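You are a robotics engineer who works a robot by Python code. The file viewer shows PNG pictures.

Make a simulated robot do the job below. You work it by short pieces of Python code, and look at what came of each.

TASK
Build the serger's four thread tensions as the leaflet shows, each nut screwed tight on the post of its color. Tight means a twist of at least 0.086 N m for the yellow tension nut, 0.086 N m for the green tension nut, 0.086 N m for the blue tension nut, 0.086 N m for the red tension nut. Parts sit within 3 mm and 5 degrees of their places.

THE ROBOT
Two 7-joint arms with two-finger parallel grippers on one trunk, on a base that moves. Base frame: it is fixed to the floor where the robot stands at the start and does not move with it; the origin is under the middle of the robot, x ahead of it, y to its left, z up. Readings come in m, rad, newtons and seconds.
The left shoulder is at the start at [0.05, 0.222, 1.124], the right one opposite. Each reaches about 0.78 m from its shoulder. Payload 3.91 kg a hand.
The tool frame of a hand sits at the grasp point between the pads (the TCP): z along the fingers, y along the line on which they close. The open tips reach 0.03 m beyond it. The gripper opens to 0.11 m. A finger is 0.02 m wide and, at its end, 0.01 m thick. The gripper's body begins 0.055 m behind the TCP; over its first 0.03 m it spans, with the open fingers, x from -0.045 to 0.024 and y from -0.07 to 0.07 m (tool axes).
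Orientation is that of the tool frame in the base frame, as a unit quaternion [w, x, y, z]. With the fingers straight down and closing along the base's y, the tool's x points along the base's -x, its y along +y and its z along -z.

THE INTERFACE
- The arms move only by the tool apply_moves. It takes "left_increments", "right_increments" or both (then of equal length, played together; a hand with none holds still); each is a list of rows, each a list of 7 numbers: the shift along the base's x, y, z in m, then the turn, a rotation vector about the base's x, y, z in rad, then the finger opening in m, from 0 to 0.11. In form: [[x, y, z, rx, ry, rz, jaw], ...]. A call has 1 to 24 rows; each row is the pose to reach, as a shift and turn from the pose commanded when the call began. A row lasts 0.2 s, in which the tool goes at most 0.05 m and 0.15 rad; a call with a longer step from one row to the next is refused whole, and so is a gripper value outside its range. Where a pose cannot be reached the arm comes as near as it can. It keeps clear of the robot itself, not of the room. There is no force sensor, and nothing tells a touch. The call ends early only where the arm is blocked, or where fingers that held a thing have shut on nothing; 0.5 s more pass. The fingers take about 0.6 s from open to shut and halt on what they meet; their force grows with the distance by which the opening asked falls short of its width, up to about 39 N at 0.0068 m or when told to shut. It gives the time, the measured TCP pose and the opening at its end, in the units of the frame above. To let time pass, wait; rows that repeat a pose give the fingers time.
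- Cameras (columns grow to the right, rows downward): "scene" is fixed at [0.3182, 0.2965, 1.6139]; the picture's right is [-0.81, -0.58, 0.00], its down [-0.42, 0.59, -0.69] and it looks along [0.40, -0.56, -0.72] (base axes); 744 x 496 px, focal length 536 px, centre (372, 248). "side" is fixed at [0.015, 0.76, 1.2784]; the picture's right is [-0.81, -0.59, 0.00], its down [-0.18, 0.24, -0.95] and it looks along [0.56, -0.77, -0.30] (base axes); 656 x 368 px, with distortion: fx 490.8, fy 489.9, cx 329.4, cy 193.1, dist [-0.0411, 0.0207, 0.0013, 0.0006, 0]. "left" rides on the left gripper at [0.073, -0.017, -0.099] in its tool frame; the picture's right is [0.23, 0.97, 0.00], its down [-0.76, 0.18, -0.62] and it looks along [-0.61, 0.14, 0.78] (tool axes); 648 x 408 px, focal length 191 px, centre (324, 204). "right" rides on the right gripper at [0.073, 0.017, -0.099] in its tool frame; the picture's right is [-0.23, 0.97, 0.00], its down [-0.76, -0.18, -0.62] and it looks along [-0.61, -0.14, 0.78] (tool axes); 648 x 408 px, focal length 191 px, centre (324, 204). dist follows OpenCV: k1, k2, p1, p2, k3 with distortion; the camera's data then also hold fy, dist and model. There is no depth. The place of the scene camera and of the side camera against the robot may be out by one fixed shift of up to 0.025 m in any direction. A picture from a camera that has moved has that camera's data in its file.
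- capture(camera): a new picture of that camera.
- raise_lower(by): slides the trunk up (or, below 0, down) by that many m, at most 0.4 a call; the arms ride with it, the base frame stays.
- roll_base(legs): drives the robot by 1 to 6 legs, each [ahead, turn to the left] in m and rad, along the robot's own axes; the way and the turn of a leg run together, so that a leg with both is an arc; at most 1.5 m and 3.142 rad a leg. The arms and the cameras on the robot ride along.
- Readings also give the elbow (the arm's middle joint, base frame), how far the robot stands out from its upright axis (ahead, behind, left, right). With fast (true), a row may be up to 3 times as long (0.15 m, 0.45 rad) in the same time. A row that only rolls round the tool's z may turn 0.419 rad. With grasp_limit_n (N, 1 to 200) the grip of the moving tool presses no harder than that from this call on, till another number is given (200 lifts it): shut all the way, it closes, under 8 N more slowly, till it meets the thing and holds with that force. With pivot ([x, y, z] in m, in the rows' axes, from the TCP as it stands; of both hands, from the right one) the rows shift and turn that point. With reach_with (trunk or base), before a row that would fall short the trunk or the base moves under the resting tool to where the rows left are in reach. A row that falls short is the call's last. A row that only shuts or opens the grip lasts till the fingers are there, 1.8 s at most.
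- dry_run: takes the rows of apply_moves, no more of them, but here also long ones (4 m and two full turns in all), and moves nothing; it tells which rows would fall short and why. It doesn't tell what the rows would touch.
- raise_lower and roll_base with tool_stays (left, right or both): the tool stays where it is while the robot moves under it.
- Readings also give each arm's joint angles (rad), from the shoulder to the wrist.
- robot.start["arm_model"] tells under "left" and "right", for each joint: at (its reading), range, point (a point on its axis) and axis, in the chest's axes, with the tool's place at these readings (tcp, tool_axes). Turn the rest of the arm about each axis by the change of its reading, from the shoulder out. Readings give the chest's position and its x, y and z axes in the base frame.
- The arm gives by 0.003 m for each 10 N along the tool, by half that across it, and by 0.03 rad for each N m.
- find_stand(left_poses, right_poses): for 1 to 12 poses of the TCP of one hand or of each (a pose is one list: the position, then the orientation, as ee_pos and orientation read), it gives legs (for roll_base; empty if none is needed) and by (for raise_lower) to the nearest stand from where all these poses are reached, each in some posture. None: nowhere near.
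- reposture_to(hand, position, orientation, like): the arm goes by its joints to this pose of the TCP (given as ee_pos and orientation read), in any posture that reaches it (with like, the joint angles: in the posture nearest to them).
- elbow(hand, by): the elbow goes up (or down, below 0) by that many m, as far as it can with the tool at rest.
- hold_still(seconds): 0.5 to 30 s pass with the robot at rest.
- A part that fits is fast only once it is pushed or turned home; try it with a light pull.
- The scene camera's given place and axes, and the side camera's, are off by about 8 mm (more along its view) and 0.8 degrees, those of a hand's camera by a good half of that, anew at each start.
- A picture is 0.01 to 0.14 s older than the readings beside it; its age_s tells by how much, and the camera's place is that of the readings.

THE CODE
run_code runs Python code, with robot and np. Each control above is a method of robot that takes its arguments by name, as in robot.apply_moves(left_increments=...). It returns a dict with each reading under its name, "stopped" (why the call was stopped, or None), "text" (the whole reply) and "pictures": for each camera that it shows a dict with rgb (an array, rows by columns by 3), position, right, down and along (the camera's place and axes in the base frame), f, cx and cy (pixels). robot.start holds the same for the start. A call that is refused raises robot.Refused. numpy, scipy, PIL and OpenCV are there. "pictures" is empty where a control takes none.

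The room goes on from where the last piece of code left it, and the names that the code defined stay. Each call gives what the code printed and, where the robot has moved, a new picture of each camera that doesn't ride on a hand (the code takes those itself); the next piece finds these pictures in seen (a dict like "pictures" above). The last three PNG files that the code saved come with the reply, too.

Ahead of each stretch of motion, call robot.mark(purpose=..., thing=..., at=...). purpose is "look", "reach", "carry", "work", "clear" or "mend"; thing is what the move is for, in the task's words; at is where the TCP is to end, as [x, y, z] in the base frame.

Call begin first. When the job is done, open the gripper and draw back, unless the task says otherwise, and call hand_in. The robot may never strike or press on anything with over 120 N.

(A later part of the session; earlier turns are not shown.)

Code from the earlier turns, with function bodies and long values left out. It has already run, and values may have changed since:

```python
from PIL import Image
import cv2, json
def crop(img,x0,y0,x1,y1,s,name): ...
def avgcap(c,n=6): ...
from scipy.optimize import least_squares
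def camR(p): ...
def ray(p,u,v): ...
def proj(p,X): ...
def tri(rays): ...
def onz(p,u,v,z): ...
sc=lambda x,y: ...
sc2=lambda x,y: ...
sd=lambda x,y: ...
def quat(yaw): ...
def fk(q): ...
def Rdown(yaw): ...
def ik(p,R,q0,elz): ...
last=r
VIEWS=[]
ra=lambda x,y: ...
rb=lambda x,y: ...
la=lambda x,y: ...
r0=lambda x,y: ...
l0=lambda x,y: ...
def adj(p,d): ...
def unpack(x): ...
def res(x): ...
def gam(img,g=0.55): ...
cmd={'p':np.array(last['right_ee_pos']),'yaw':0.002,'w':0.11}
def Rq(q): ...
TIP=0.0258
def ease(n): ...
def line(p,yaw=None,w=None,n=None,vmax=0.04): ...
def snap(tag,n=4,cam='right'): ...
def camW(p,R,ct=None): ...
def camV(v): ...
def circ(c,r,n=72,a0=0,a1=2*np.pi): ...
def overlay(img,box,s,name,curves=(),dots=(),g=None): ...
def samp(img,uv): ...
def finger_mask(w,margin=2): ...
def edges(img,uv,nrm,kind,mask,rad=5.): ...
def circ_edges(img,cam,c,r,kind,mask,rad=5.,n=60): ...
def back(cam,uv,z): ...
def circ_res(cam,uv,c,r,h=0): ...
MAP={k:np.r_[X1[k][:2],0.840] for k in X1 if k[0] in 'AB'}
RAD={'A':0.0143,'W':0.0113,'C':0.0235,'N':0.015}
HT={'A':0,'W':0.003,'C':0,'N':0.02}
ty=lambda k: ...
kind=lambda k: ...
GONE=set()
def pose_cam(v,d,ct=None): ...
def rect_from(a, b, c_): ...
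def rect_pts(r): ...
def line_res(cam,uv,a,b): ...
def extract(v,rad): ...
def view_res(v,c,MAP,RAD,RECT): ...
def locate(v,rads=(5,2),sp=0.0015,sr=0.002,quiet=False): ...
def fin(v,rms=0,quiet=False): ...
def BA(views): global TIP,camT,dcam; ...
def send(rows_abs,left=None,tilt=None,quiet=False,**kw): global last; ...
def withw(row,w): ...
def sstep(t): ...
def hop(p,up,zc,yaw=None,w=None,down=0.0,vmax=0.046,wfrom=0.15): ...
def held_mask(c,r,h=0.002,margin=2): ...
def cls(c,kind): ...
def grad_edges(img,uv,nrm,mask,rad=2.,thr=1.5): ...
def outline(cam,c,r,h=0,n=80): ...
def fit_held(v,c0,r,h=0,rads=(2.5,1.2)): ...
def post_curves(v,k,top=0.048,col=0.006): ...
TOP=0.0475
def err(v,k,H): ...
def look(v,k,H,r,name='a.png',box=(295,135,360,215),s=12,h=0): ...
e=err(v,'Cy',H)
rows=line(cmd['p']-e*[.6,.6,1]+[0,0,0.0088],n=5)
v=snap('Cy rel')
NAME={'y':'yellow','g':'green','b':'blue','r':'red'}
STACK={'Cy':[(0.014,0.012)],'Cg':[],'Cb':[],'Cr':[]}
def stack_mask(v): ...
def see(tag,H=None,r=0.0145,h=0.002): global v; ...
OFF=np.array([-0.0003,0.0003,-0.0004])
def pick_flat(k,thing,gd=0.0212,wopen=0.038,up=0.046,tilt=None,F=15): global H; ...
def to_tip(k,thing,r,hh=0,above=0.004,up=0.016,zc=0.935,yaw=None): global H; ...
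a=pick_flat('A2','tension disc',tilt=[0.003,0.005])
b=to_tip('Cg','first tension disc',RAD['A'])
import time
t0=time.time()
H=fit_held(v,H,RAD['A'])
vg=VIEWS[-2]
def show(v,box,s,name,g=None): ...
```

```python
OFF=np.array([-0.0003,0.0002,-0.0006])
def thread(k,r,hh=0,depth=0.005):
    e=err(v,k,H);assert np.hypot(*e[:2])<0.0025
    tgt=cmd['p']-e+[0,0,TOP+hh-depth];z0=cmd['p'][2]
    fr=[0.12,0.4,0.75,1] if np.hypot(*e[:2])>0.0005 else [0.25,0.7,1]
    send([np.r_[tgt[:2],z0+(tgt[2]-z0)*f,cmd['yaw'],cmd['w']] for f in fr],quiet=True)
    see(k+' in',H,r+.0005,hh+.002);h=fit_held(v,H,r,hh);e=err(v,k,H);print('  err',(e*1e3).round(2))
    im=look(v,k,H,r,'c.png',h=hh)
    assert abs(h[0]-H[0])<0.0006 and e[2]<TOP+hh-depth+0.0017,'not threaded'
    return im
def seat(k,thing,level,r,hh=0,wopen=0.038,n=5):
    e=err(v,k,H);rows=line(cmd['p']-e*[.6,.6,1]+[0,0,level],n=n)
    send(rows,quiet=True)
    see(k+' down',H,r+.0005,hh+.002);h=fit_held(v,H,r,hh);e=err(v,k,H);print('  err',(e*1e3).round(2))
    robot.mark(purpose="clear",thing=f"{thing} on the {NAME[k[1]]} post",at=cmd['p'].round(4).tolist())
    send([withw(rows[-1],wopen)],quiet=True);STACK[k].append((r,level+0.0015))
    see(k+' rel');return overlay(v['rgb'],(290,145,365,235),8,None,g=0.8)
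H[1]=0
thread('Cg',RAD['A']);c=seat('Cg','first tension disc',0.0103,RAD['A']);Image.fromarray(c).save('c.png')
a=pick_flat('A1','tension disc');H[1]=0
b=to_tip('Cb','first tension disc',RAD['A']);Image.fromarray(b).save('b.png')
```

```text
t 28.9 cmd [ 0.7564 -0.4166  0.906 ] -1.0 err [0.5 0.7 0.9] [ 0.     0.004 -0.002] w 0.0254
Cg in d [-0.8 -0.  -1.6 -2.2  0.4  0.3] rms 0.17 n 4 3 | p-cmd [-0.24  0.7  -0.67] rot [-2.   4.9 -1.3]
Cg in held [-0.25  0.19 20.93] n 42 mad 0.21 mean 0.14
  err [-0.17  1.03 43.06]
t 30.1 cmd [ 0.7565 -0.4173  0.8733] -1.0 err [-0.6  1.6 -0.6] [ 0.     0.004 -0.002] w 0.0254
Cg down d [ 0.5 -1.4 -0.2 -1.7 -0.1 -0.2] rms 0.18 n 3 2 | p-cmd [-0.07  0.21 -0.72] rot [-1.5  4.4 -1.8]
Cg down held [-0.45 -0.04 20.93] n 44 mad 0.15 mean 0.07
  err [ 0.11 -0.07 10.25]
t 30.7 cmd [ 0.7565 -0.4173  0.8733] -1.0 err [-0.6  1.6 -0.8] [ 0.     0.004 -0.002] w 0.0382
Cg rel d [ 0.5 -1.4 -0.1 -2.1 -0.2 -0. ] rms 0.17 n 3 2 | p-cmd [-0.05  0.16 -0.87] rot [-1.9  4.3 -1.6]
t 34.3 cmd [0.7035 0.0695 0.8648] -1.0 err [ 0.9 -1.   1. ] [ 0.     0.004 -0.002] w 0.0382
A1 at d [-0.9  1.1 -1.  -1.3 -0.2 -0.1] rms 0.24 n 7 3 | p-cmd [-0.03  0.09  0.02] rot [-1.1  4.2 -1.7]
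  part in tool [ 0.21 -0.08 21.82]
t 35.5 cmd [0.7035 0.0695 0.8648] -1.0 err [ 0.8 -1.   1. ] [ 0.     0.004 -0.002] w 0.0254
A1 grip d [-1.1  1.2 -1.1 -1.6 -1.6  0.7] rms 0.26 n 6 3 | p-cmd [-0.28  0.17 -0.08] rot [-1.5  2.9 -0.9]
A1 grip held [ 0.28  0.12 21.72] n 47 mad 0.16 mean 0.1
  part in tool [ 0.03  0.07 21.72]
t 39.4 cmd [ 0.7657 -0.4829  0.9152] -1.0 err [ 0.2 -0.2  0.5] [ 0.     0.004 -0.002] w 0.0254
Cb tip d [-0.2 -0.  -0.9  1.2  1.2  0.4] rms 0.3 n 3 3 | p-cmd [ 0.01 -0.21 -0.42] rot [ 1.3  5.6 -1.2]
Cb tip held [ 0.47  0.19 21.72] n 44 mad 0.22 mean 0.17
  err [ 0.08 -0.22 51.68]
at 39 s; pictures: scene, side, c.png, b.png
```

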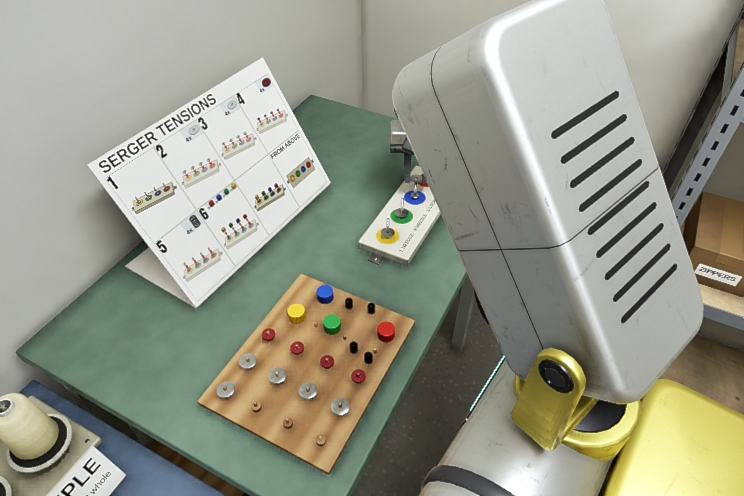

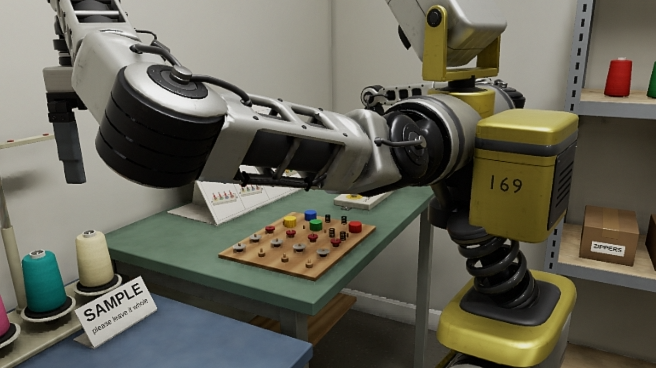

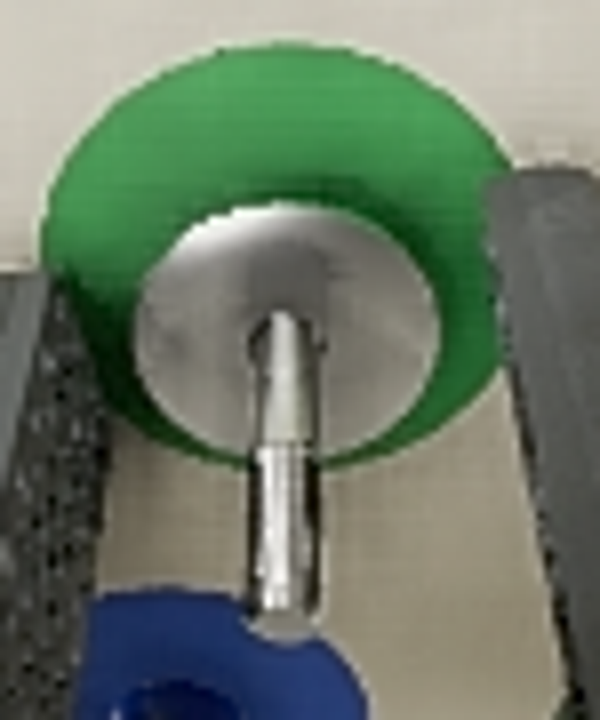

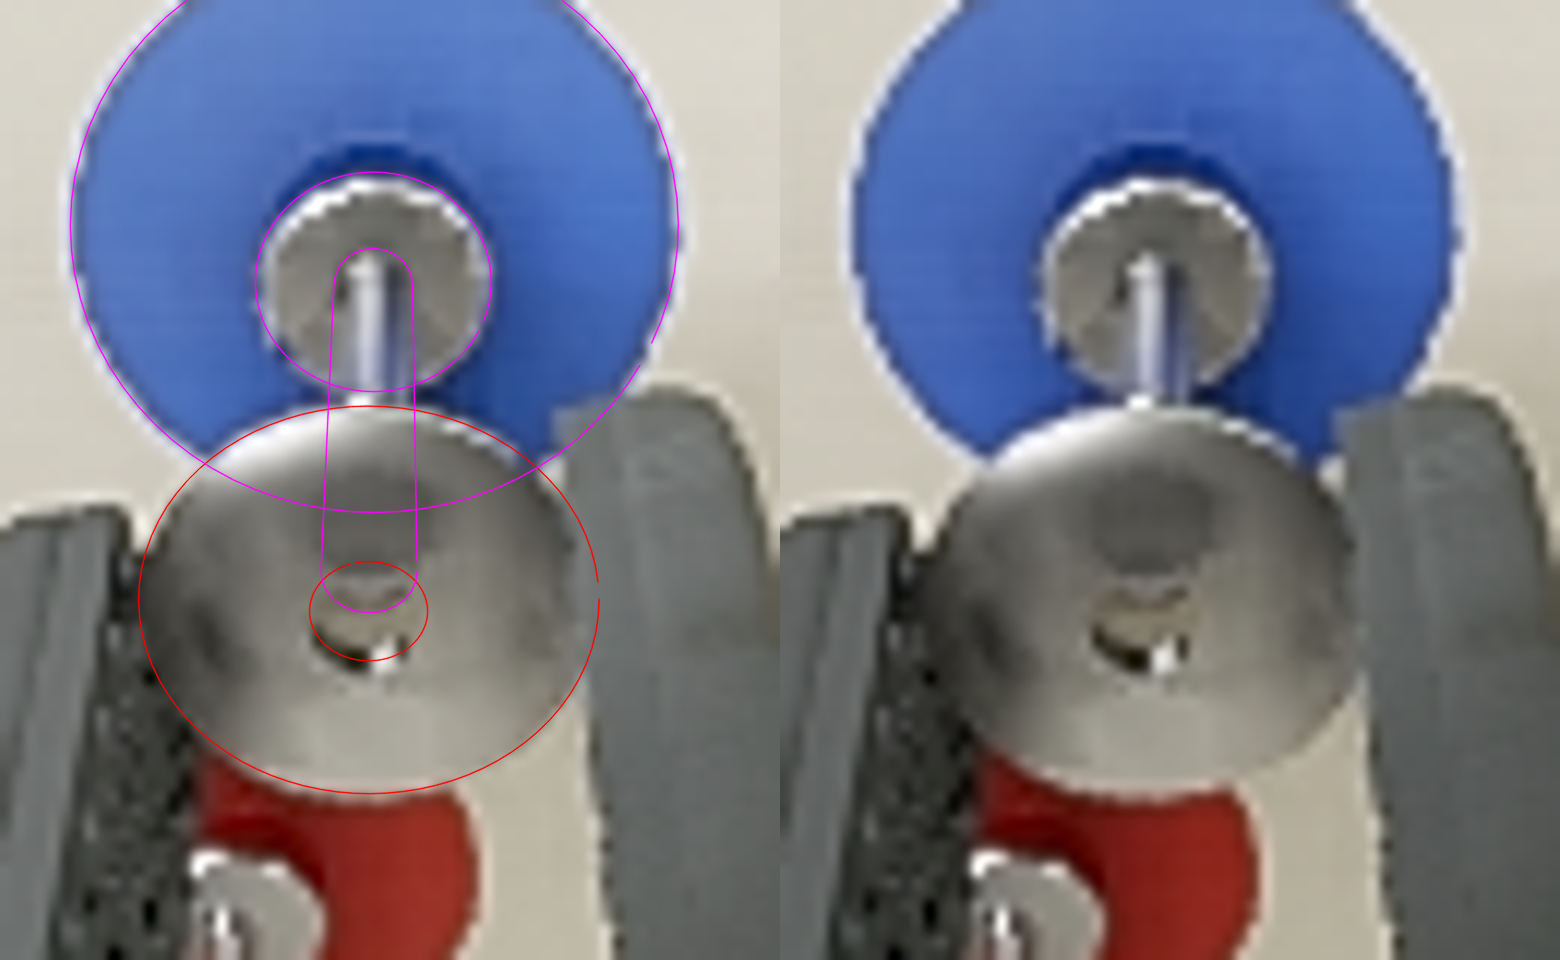

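```python
thread('Cb',RAD['A']);c=seat('Cb','first tension disc',0.0103,RAD['A']);Image.fromarray(c).save('c.png')
a=pick_flat('A0','tension disc');H[1]=0
b=to_tip('Cr','first tension disc',RAD['A']);Image.fromarray(b).save('b.png');print(last['right_joint angles'],last['right_elbow'])
```

```text
t 40.3 cmd [ 0.7657 -0.4827  0.906 ] -1.0 err [-0.9 -1.1  0.3] [ 0.     0.004 -0.002] w 0.0254
Cb in d [ 0.8  0.4 -1.2  1.7  0.7  0. ] rms 0.31 n 3 3 | p-cmd [-0.11 -0.71 -0.89] rot [ 1.8  5.1 -1.5]
Cb in held [ 0.42 -0.03 21.72] n 44 mad 0.25 mean 0.17
  err [-0.11 -0.49 42.04]
t 41.6 cmd [ 0.7657 -0.4824  0.8743] -1.0 err [ 0.5 -0.6 -0.6] [ 0.     0.004 -0.002] w 0.0254
Cb down d [-0.1  0.5  0.1 -2.2 -0.1 -0.5] rms 0.19 n 3 2 | p-cmd [ 0.38 -0.15 -0.45] rot [-2.1  4.4 -2.1]
Cb down held [ 0.19 -0.09 21.72] n 45 mad 0.12 mean 0.04
  err [ 0.46  0.28 10.74]
t 42.2 cmd [ 0.7657 -0.4824  0.8743] -1.0 err [ 0.5 -0.4 -0.5] [ 0.002  0.004 -0.002] w 0.0375
Cb rel d [-0.1  0.4  0.1 -3.9 -0.1 -0.2] rms 0.2 n 3 2 | p-cmd [ 0.38 -0.02 -0.35] rot [-2.   3.5 -1.8]
t 46.2 cmd [0.7605 0.0776 0.8648] -1.0 err [-0.  -0.  -0.3] [ 0.     0.004 -0.002] w 0.0375
A0 at d [-0.8  0.9  0.1 -1.4 -3.4  1.2] rms 0.28 n 8 3 | p-cmd [-0.84  0.89 -0.16] rot [-1.2  1.1 -0.4]
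  part in tool [-0.87  0.12 21.64]
t 47.1 cmd [0.7605 0.0776 0.8648] -1.0 err [ 0.1 -0.  -0.5] [ 0.     0.004 -0.002] w 0.0253
A0 grip d [-0.9  1.   0.3 -1.1 -4.6  1.9] rms 0.28 n 8 3 | p-cmd [-0.82  0.95 -0.13] rot [-0.9 -0.1  0.3]
A0 grip held [-1.49 -0.11 21.67] n 47 mad 0.14 mean 0.04
  part in tool [-0.9   0.04 21.67]
t 51.1 cmd [ 0.7739 -0.5468  0.9151] -1.0 err [ 1.3 -0.6  0.8] [ 0.     0.004 -0.002] w 0.0253
Cr tip d [-1.5 -0.3 -1.5  2.5 -0.6 -0.5] rms 0.35 n 2 3 | p-cmd [-0.16 -0.82 -0.78] rot [ 2.6  3.8 -2.1]
Cr tip held [-1.36 -0.07 21.67] n 45 mad 0.18 mean 0.09
  err [-0.01 -0.86 51.32]
[1.625, 1.03, -1.775, 0.826, -1.445, 1.477, -2.356] [0.4975, -0.4659, 1.1304]
at 51 s; pictures: scene, side, c.png, b.png
```

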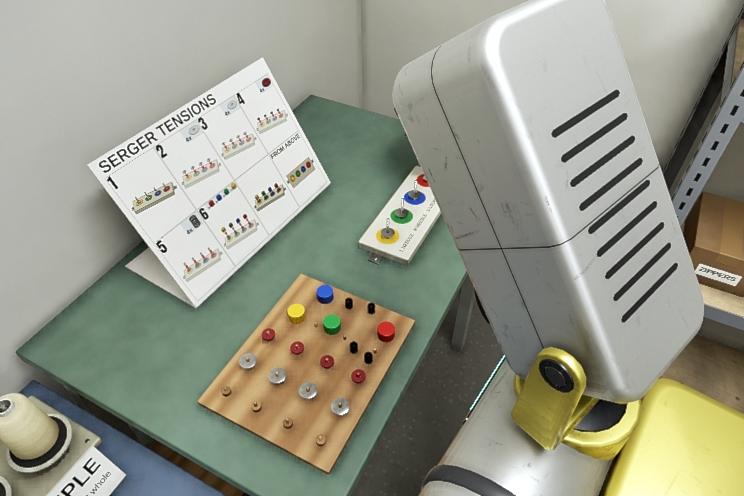

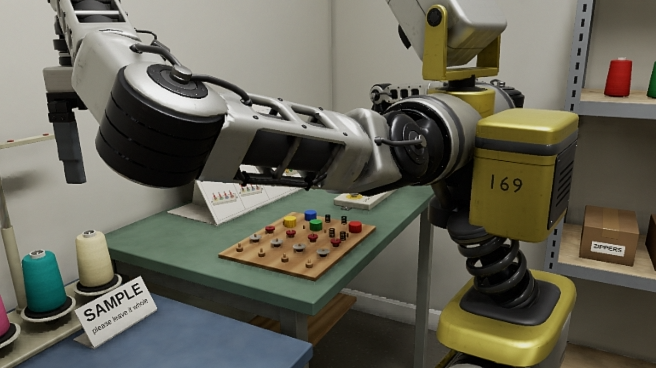

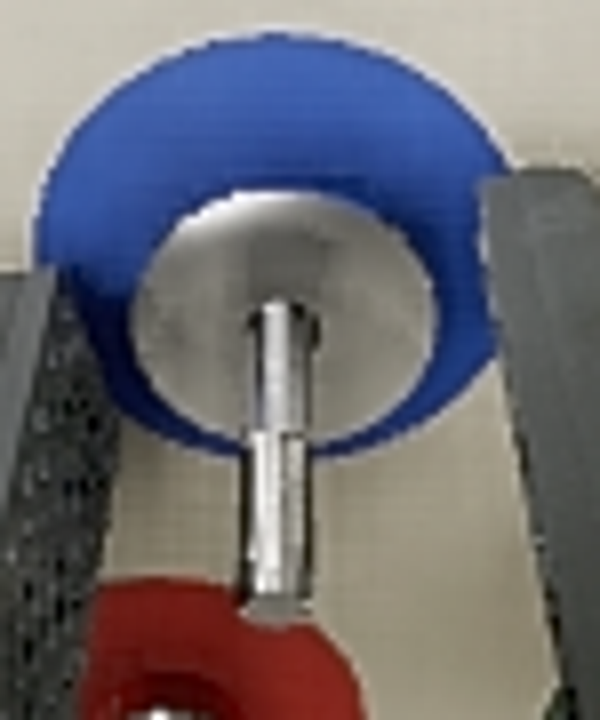

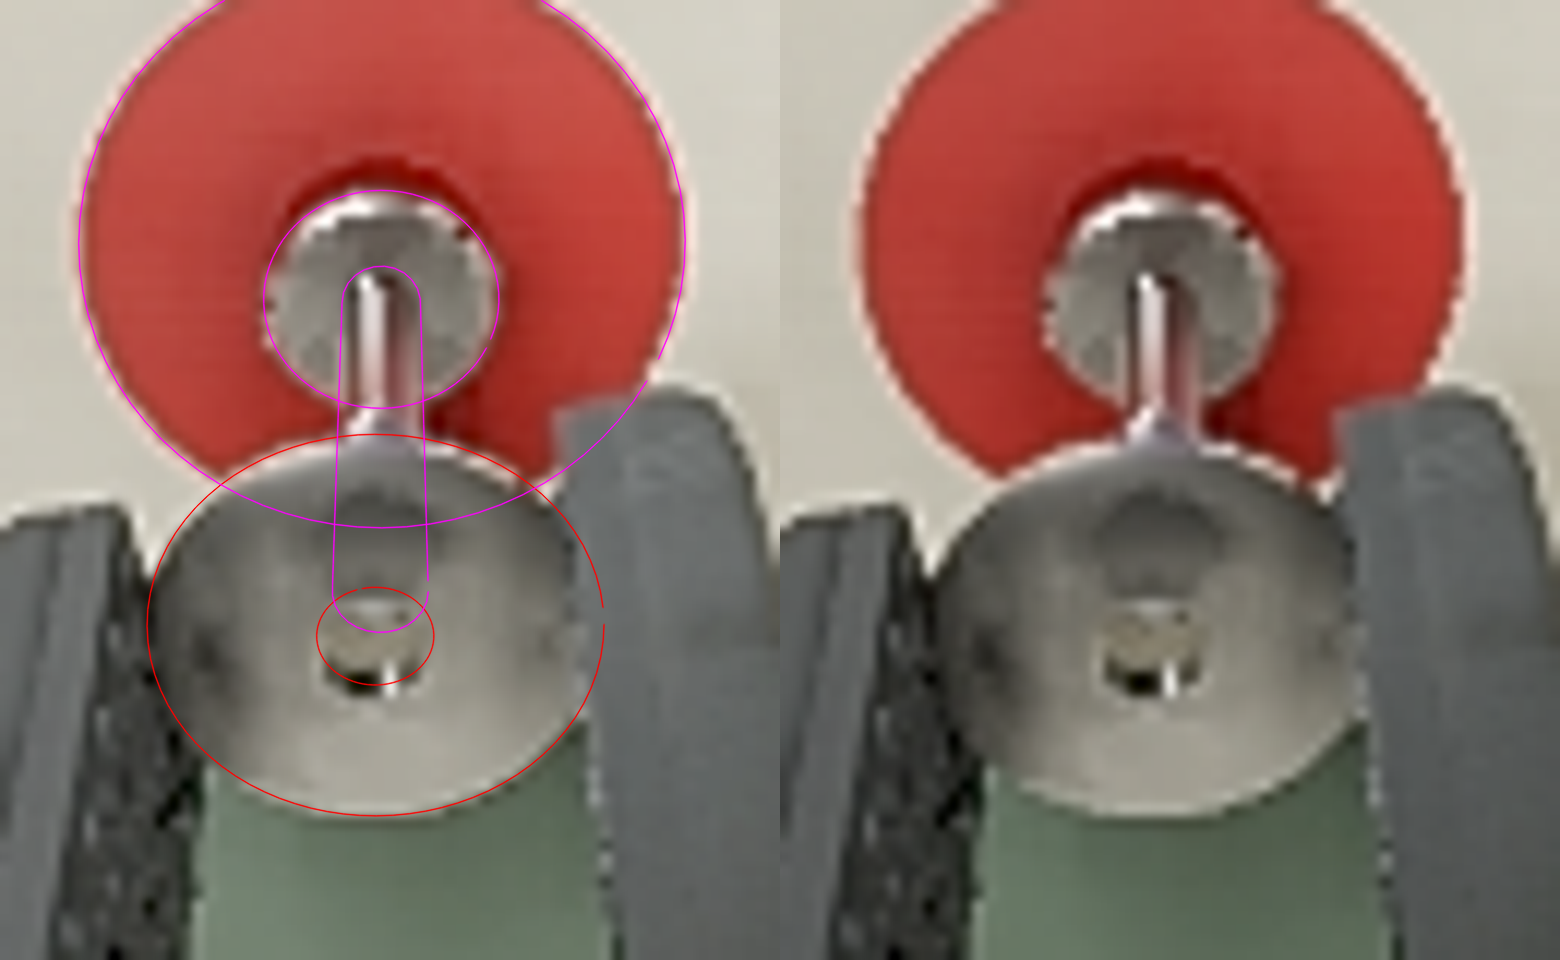

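```python
KEY=[w for w in VIEWS if not w['tag'].endswith((' grip',' rel',' in'))]
for w in KEY: locate(w,rads=(2,),quiet=True)
BA(KEY)
vg=VIEWS[-2];locate(vg,rads=(2,));h0=vg['R'].T@(MAP['A0']-vg['p']);print(h0)
H=fit_held(v,np.r_[H[:2],h0[2]],RAD['A']);H[1]=0;print(err(v,'Cr',H)*1e3)
_=show(v,(200,0,480,270),5,'a.png')
```

```text
stand d [-0.  -0.2  0.4  0.   3.5 -0.6] rms 0.31 n 20 7 | p-cmd [-0.04 -0.18  0.41] rot [ 0.   1.5 -2.6]
A3 high d [ 1.3 -0.4  0.6  0.5  0.4 -1.2] rms 0.27 n 12 3 | p-cmd [ 0.35 -0.32 -1.3 ] rot [ 2.4  3.9 -2.7]
A3 low d [ 0.3  0.5 -0.8  0.9  0.2  0.4] rms 0.27 n 8 3 | p-cmd [ 0.72  0.3  -0.54] rot [ 2.8  3.7 -1.2]
Cy high d [ 0.4 -0.2  0.4 -0.  -0.2  0.1] rms 0.11 n 3 3 | p-cmd [ 0.45  0.08 -0.21] rot [-2.1 -8.2 -1.5]
Cy tip d [-0.8 -0.2  0.4 -0.   0.   0.3] rms 0.12 n 3 3 | p-cmd [ 0.46  0.14 -0.38] rot [-2.9 -5.2 -1.3]
Cy down d [-0.1 -0.1  0.4 -0.3 -0.2 -0.1] rms 0.19 n 2 3 | p-cmd [0.03 0.03 1.66] rot [-2.4 -8.2 -1.6]
A2 at d [ 0.3 -1.1  0.6  0.6  0.3  0.4] rms 0.22 n 6 3 | p-cmd [-0.24 -0.17 -0.44] rot [ 0.7  4.7 -1.2]
Cg tip d [-0.1  1.1 -1.5 -0.6 -0.   0.1] rms 0.16 n 4 3 | p-cmd [ 0.07 -0.37 -1.11] rot [-0.5  4.4 -1.4]
Cg down d [ 0.7 -1.4  0.1 -0.4 -0.1 -0.1] rms 0.16 n 3 2 | p-cmd [ 0.15  0.12 -0.5 ] rot [-0.3  4.4 -1.6]
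A1 at d [-0.5  0.6 -0.8 -0.1  0.2  0.3] rms 0.23 n 7 3 | p-cmd [ 0.33 -0.44  0.28] rot [ 0.1  4.7 -1.3]
Cb tip d [-0.1  0.2 -0.5 -0.3  0.1  0.1] rms 0.14 n 3 3 | p-cmd [0.04 0.03 0.04] rot [-0.1  4.5 -1.4]
Cb down d [ 0.1  0.4  0.4 -0.6 -0.2 -0.3] rms 0.15 n 3 2 | p-cmd [ 0.58 -0.17 -0.16] rot [-0.4  4.3 -1.9]
A0 at d [-0.3  0.3  0.2 -0.3 -1.3  0.4] rms 0.25 n 8 3 | p-cmd [-0.32  0.26 -0.08] rot [-0.2  3.2 -1.2]
Cr tip d [-1.2  0.  -0.9 -0.2  0.1  0.1] rms 0.15 n 2 3 | p-cmd [ 0.08 -0.53 -0.16] rot [ 0.   4.5 -1.5]
dcam [-0.0001 -0.0043  0.0008 -0.0041 -0.0086 -0.0044] tip 0.025492376089634883 0.009377839013709047 off [ 0.0002 -0.0001 -0.0002] 
RAD {'A': 0.01401, 'W': 0.01161, 'C': 0.02378, 'N': 0.01464} 
 {'wood': array([ 0.6908, -0.049 ,  0.832 ,  0.1397,  0.2379,  0.2982]), 'plate': array([ 0.752 , -0.4512,  0.8392,  0.1374,  0.1093,  0.2794])}
A0 [0.7606 0.0774 0.8433]; A1 [0.7035 0.0693 0.8433]; A2 [0.6465 0.0613 0.8433]; A3 [0.5894 0.0532 0.8433]; B0 [0.7686 0.0204 0.8433]; B1 [0.7115 0.0123 0.8433]; B2 [0.6544 0.0043 0.8433]; B3 [ 0.5973 -0.0038  0.8433]; W0 [ 0.7768 -0.0371  0.845 ]; W1 [ 0.7196 -0.045   0.845 ]; W2 [ 0.6624 -0.053   0.845 ]; W3 [ 0.6052 -0.0612  0.845 ]; Cb [ 0.7655 -0.4824  0.8419]; Cg [ 0.7565 -0.4171  0.8419]; Cr [ 0.7745 -0.5479  0.8419]; Cy [ 0.7475 -0.3519  0.8419]; Nb [ 0.7546 -0.1611  0.8519]; Ng [ 0.7031 -0.116   0.8519]; Nr [ 0.6181 -0.1577  0.8519]; Ny [ 0.7685 -0.0977  0.8519]; A0 grip d [-0.4  0.4  0.5 -0.5 -3.   1.1] rms 0.25 n 8 3 | p-cmd [-0.35  0.37 -0.01] rot [-0.3  1.5 -0.5]
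[-0.0008  0.0001  0.0215]
Cr tip held [-1.23 -0.02 21.47] n 44 mad 0.19 mean 0.1
[-0.0091 -0.552  51.6442]
at 51 s; pictures: a.png
```

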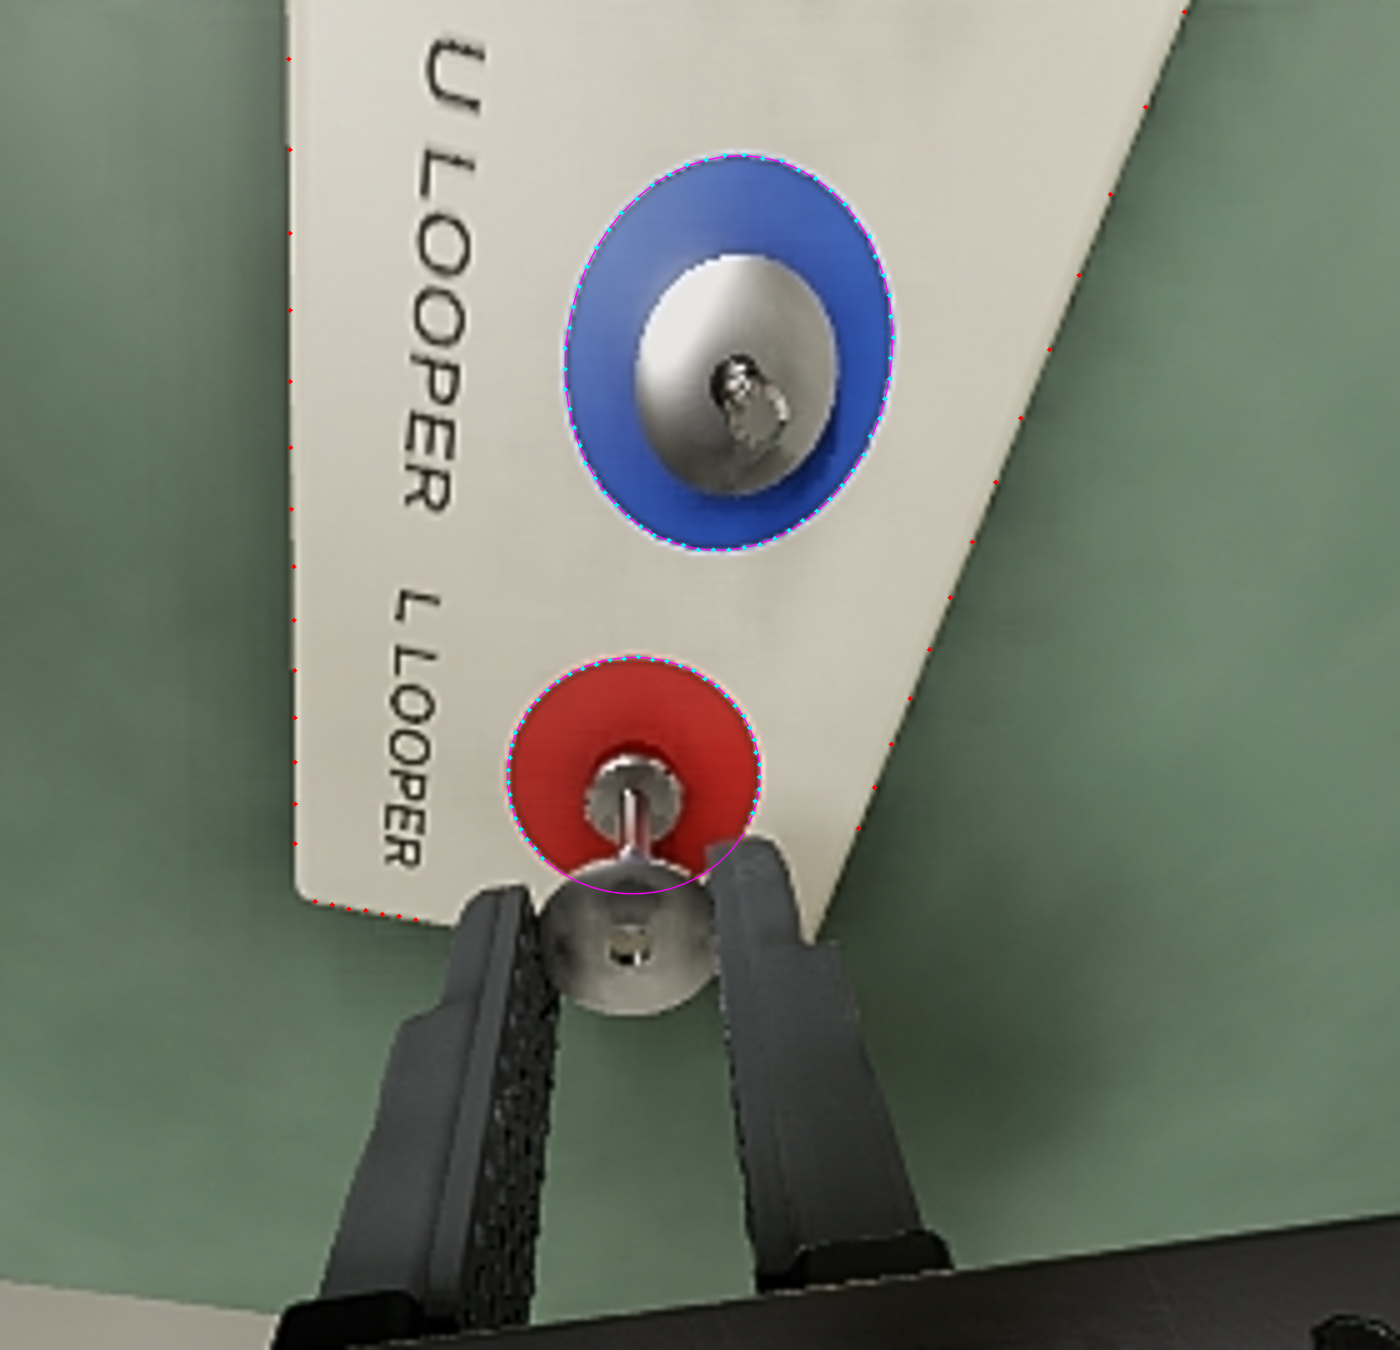

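```python
OFF=np.array([0.0001,-0.0001,-0.0003])
def thread(k,r,hh=0,depth=0.005):
    e=err(v,k,H);assert np.hypot(*e[:2])<0.0025
    e=e-0.35*(v['p']-cmd['p']-OFF)
    tgt=cmd['p']-e+[0,0,TOP+hh-depth];z0=cmd['p'][2]
    fr=[0.12,0.4,0.75,1] if np.hypot(*e[:2])>0.0005 else [0.25,0.7,1]
    send([np.r_[tgt[:2],z0+(tgt[2]-z0)*f,cmd['yaw'],cmd['w']] for f in fr],quiet=True)
    see(k+' in',H,r+.0005,hh+.002);h=fit_held(v,H,r,hh);e=err(v,k,H);print('  err',(e*1e3).round(2))
    im=look(v,k,H,r,'c.png',h=hh)
    assert abs(h[0]-H[0])<0.0006 and e[2]<TOP+hh-depth+0.0017,'not threaded'
    return im
def fit_on_post(w,k,r,z0,h=0):
    locate(w,rads=(2,),quiet=True);c=MAP[k]+[0,0,z0];m=finger_mask(w['last']['right_width'],1)
    for rad in(2,1.2):
        e=grad_edges(w['rgb'],*outline(w['cam'],c,r,h),m,rad)
        yv=w['R'][:,1]*[1,1,0]
        s=least_squares(lambda x:circ_res(w['cam'],e,MAP[k]+yv*x[1]+[0,0,x[0]],r,h)/.3,[z0,0],loss='cauchy',x_scale=1e-3);c=MAP[k]+yv*s.x[1]+[0,0,s.x[0]]
    print(w['tag'],'level,side mm',(s.x*1e3).round(2));return s.x[0]
thread('Cr',RAD['A']);c=seat('Cr','first tension disc',0.0103,RAD['A']);Image.fromarray(c).save('c.png')
for w in VIEWS:
    if w['tag'].endswith('rel'): fit_on_post(w,w['tag'][:2],RAD['A'],0.010)
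a=pick_flat('B3','second tension disc');H[1]=0
b=to_tip('Cy','second tension disc',RAD['A']);Image.fromarray(b).save('b.png')
```

```text
t 52.1 cmd [ 0.7739 -0.5464  0.906 ] -1.0 err [0.6 0.4 0.7] [ 0.     0.004 -0.002] w 0.0253
Cr in d [-0.8 -0.5 -1.1 -0.2 -0.2 -0.7] rms 0.14 n 2 3 | p-cmd [-0.15 -0.08 -0.41] rot [-0.   4.3 -2.3]
Cr in held [-1.13  0.05 21.47] n 42 mad 0.2 mean 0.09
  err [-0.23  0.3  42.29]
t 53.3 cmd [ 0.774  -0.5466  0.874 ] -1.0 err [-1.   0.7 -0. ] [ 0.001  0.002 -0.002] w 0.0253
Cr down d [ 0.4 -0.6 -0.8 -0.8  0.6 -0.1] rms 0.15 n 2 3 | p-cmd [-0.65  0.09 -0.88] rot [ 0.2  2.3 -1.7]
Cr down held [-1.48 -0.22 21.47] n 46 mad 0.1 mean -0.06
  err [-0.55  0.29  9.84]
t 53.9 cmd [ 0.774  -0.5466  0.874 ] -1.0 err [-1.3  0.5 -0.1] [ 0.001  0.002 -0.002] w 0.0383
Cr rel d [ 0.4 -0.6 -0.9 -0.8  0.   0.4] rms 0.16 n 2 3 | p-cmd [-0.96 -0.11 -1.01] rot [ 0.2  1.8 -1.2]
Cy rel level,side mm [ 9.58 -0.22]
Cg rel level,side mm [10.46 -0.04]
Cb rel level,side mm [10.25  0.47]
Cr rel level,side mm [ 9.23 -0.42]
t 57.9 cmd [ 0.5972 -0.0037  0.8648] -1.0 err [0.6 0.6 0.8] [ 0.001  0.002 -0.002] w 0.0383
B3 at d [-0.3  0.3 -1.2 -0.7 -1.4  0.6] rms 0.29 n 5 3 | p-cmd [ 0.29  0.92 -0.38] rot [ 0.2  0.3 -1. ]
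  part in tool [-0.77 -0.71 21.12]
t 59.1 cmd [ 0.5972 -0.0037  0.8648] -1.0 err [0.5 0.5 0.8] [ 0.001  0.002 -0.002] w 0.0253
B3 grip d [-0.3  0.3 -1.3 -0.8 -1.4  0.8] rms 0.27 n 4 3 | p-cmd [ 0.18  0.77 -0.44] rot [ 0.2  0.3 -0.8]
B3 grip held [-0.7   0.23 21.06] n 47 mad 0.27 mean 0.1
  part in tool [-0.69 -0.53 21.06]
t 62.1 cmd [ 0.747  -0.3512  0.9147] -1.0 err [1.3 1.3 0.9] [ 0.001  0.002 -0.002] w 0.0253
Cy tip d [-0.9 -0.9 -0.9 -0.6 -0.2  0.1] rms 0.13 n 3 3 | p-cmd [0.41 0.41 0.03] rot [ 0.4  1.5 -1.5]
Cy tip held [-0.65 -0.44 21.06] n 45 mad 0.22 mean 0.11
  err [ 0.25  0.56 51.82]
at 62 s; pictures: scene, side, c.png, b.png
```

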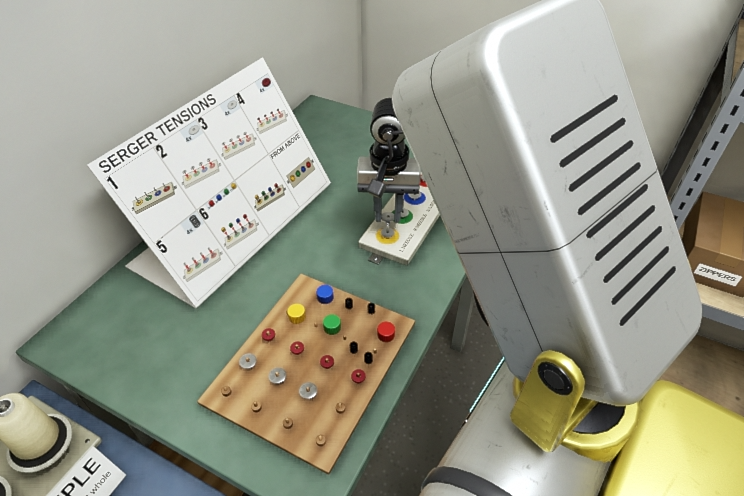

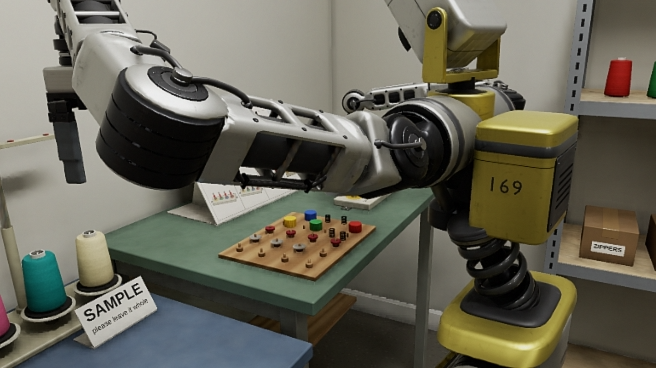

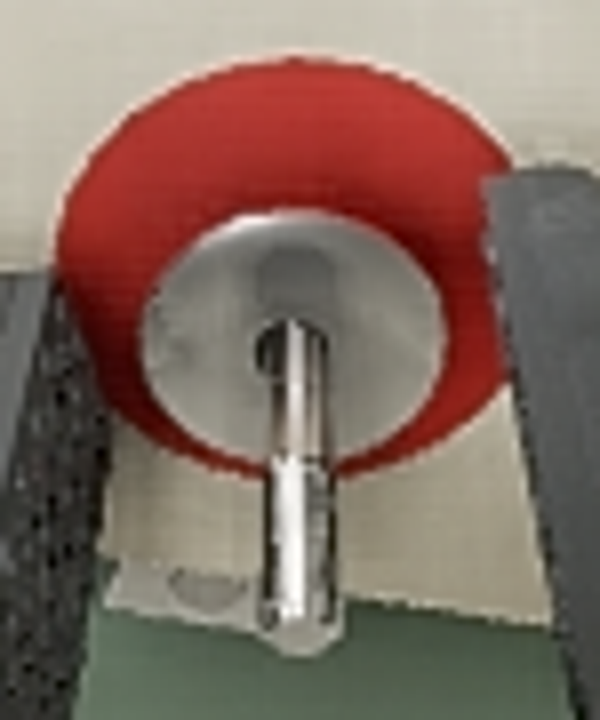

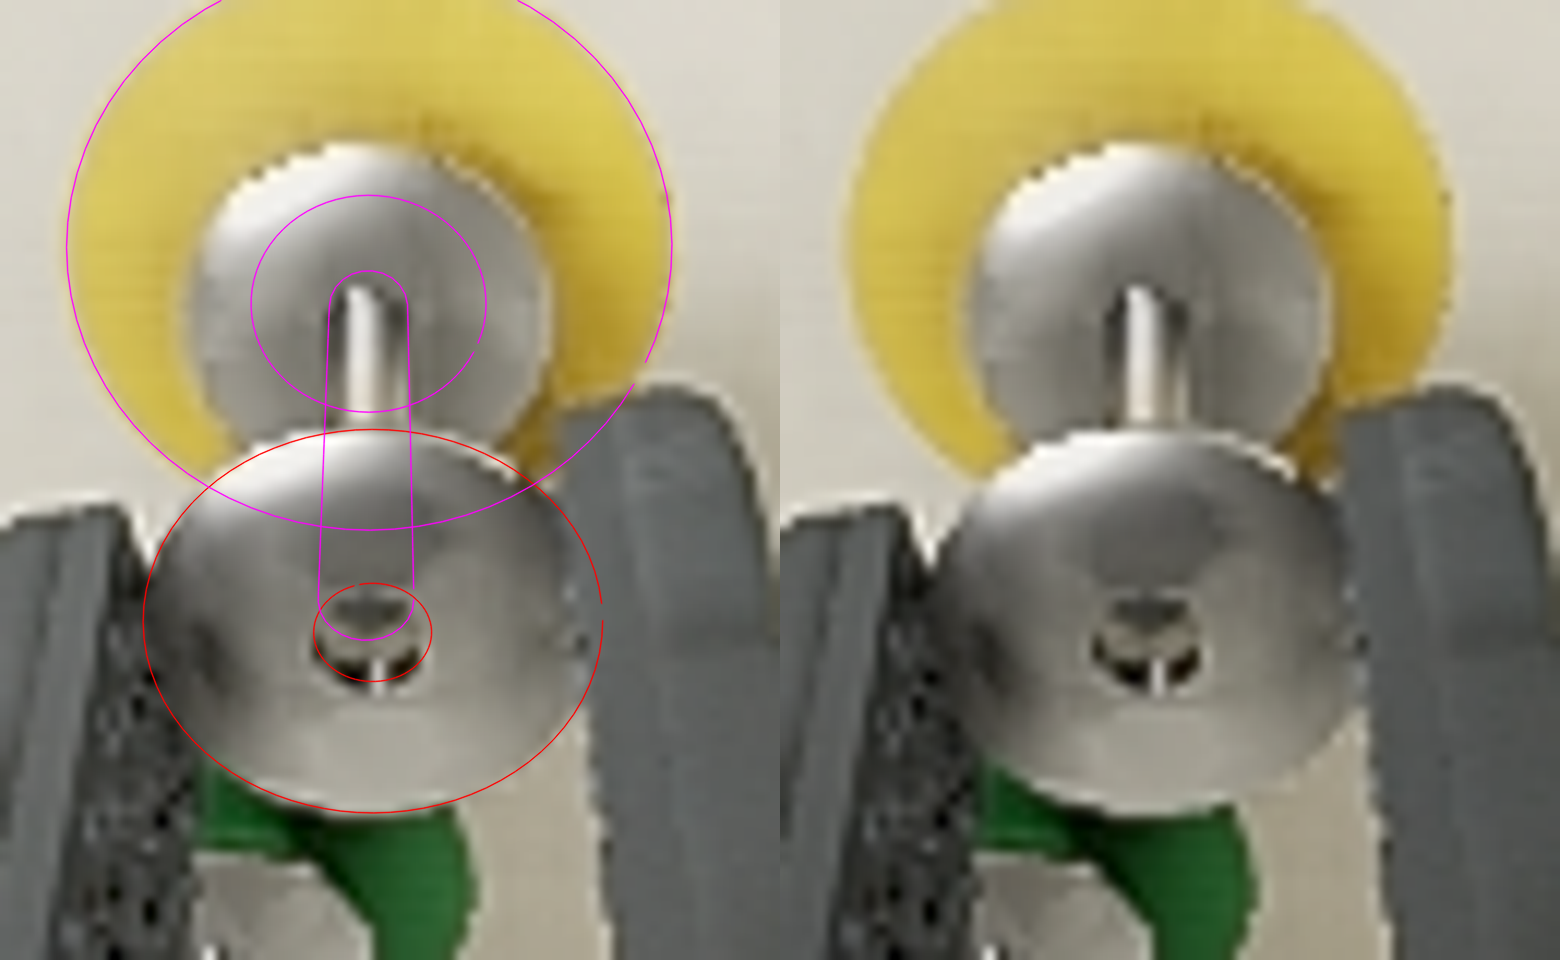

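```python
H[1]=0.7*v['held'][1]
thread('Cy',RAD['A']);c=seat('Cy','second tension disc',0.0115+TIP-H[2],RAD['A']);Image.fromarray(np.hstack([overlay(VIEWS[-2]['rgb'],(290,145,365,235),8,None,g=0.8),c])).save('c.png')
fit_on_post(v,'Cy',RAD['A'],0.0125,0.0025)
a=pick_flat('B2','second tension disc',gd=0.0217);H[1]=0
b=to_tip('Cg','second tension disc',RAD['A']);Image.fromarray(b).save('b.png')
```

```text
t 63.0 cmd [ 0.7471 -0.3514  0.9055] -1.0 err [ 0.9 -0.1 -0.7] [ 0.001  0.002 -0.002] w 0.0253
Cy in d [-0.3 -0.1  0.3 -1.  -0.3  0.2] rms 0.13 n 3 3 | p-cmd [ 0.59 -0.17 -0.37] rot [-0.   1.4 -1.4]
Cy in held [-0.53 -0.25 21.06] n 46 mad 0.32 mean 0.18
  err [ 0.29 -0.41 42.22]
t 64.3 cmd [ 0.747  -0.3511  0.8792] -1.0 err [ 0.4 -1.3  1.1] [-0.001 -0.002  0.001] w 0.0253
Cy down d [-0.3  0.8 -0.7 -0.2  0.5 -1.5] rms 0.15 n 2 3 | p-cmd [ 0.12 -0.43  0.42] rot [-1.2 -1.3 -0.4]
Cy down held [-0.28 -0.02 21.06] n 40 mad 0.28 mean 0.07
  err [-0.29 -0.44 16.73]
t 64.9 cmd [ 0.747  -0.3511  0.8792] -1.0 err [-0.9 -1.5 -0.7] [-0.001 -0.002  0.001] w 0.0384
Cy rel d [ 0.6  1.2 -0.2  0.1 -0.  -1.8] rms 0.13 n 2 3 | p-cmd [-0.24 -0.31 -0.89] rot [-0.9 -1.8 -0.6]
Cy rel level,side mm [12.61 -0.68]
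t 67.8 cmd [0.6543 0.0044 0.8653] -1.0 err [-0.3 -1.   0.1] [-0.001  0.003 -0.002] w 0.0384
B2 at d [-0.3  0.6  0.   1.2  0.2 -0.1] rms 0.21 n 5 3 | p-cmd [-0.58 -0.4   0.13] rot [ 0.4  2.9 -1.7]
  part in tool [-0.16  0.79 22.13]
t 69.0 cmd [0.6543 0.0044 0.8653] -1.0 err [-0.2 -0.9  0. ] [-0.001  0.003 -0.002] w 0.0255
B2 grip d [-0.2  0.6  0.1  1.5 -0.4  0.2] rms 0.18 n 4 3 | p-cmd [-0.39 -0.26  0.08] rot [ 0.7  2.3 -1.4]
B2 grip held [-0.41 -0.12 22.08] n 47 mad 0.25 mean 0.2
  part in tool [-0.17  0.53 22.08]
t 72.3 cmd [ 0.7562 -0.4167  0.9157] -1.0 err [ 1.2 -0.3 -0. ] [-0.001  0.003 -0.002] w 0.0255
Cg tip d [-0.9  0.2 -0.6 -0.2  0.  -0.6] rms 0.14 n 4 3 | p-cmd [ 0.35 -0.14 -0.61] rot [-1.   2.7 -2.1]
Cg tip held [-0.68 -0.48 22.08] n 45 mad 0.27 mean 0.04
  err [ 0.33 -0.28 51.19]
at 72 s; pictures: scene, side, c.png, b.png
```

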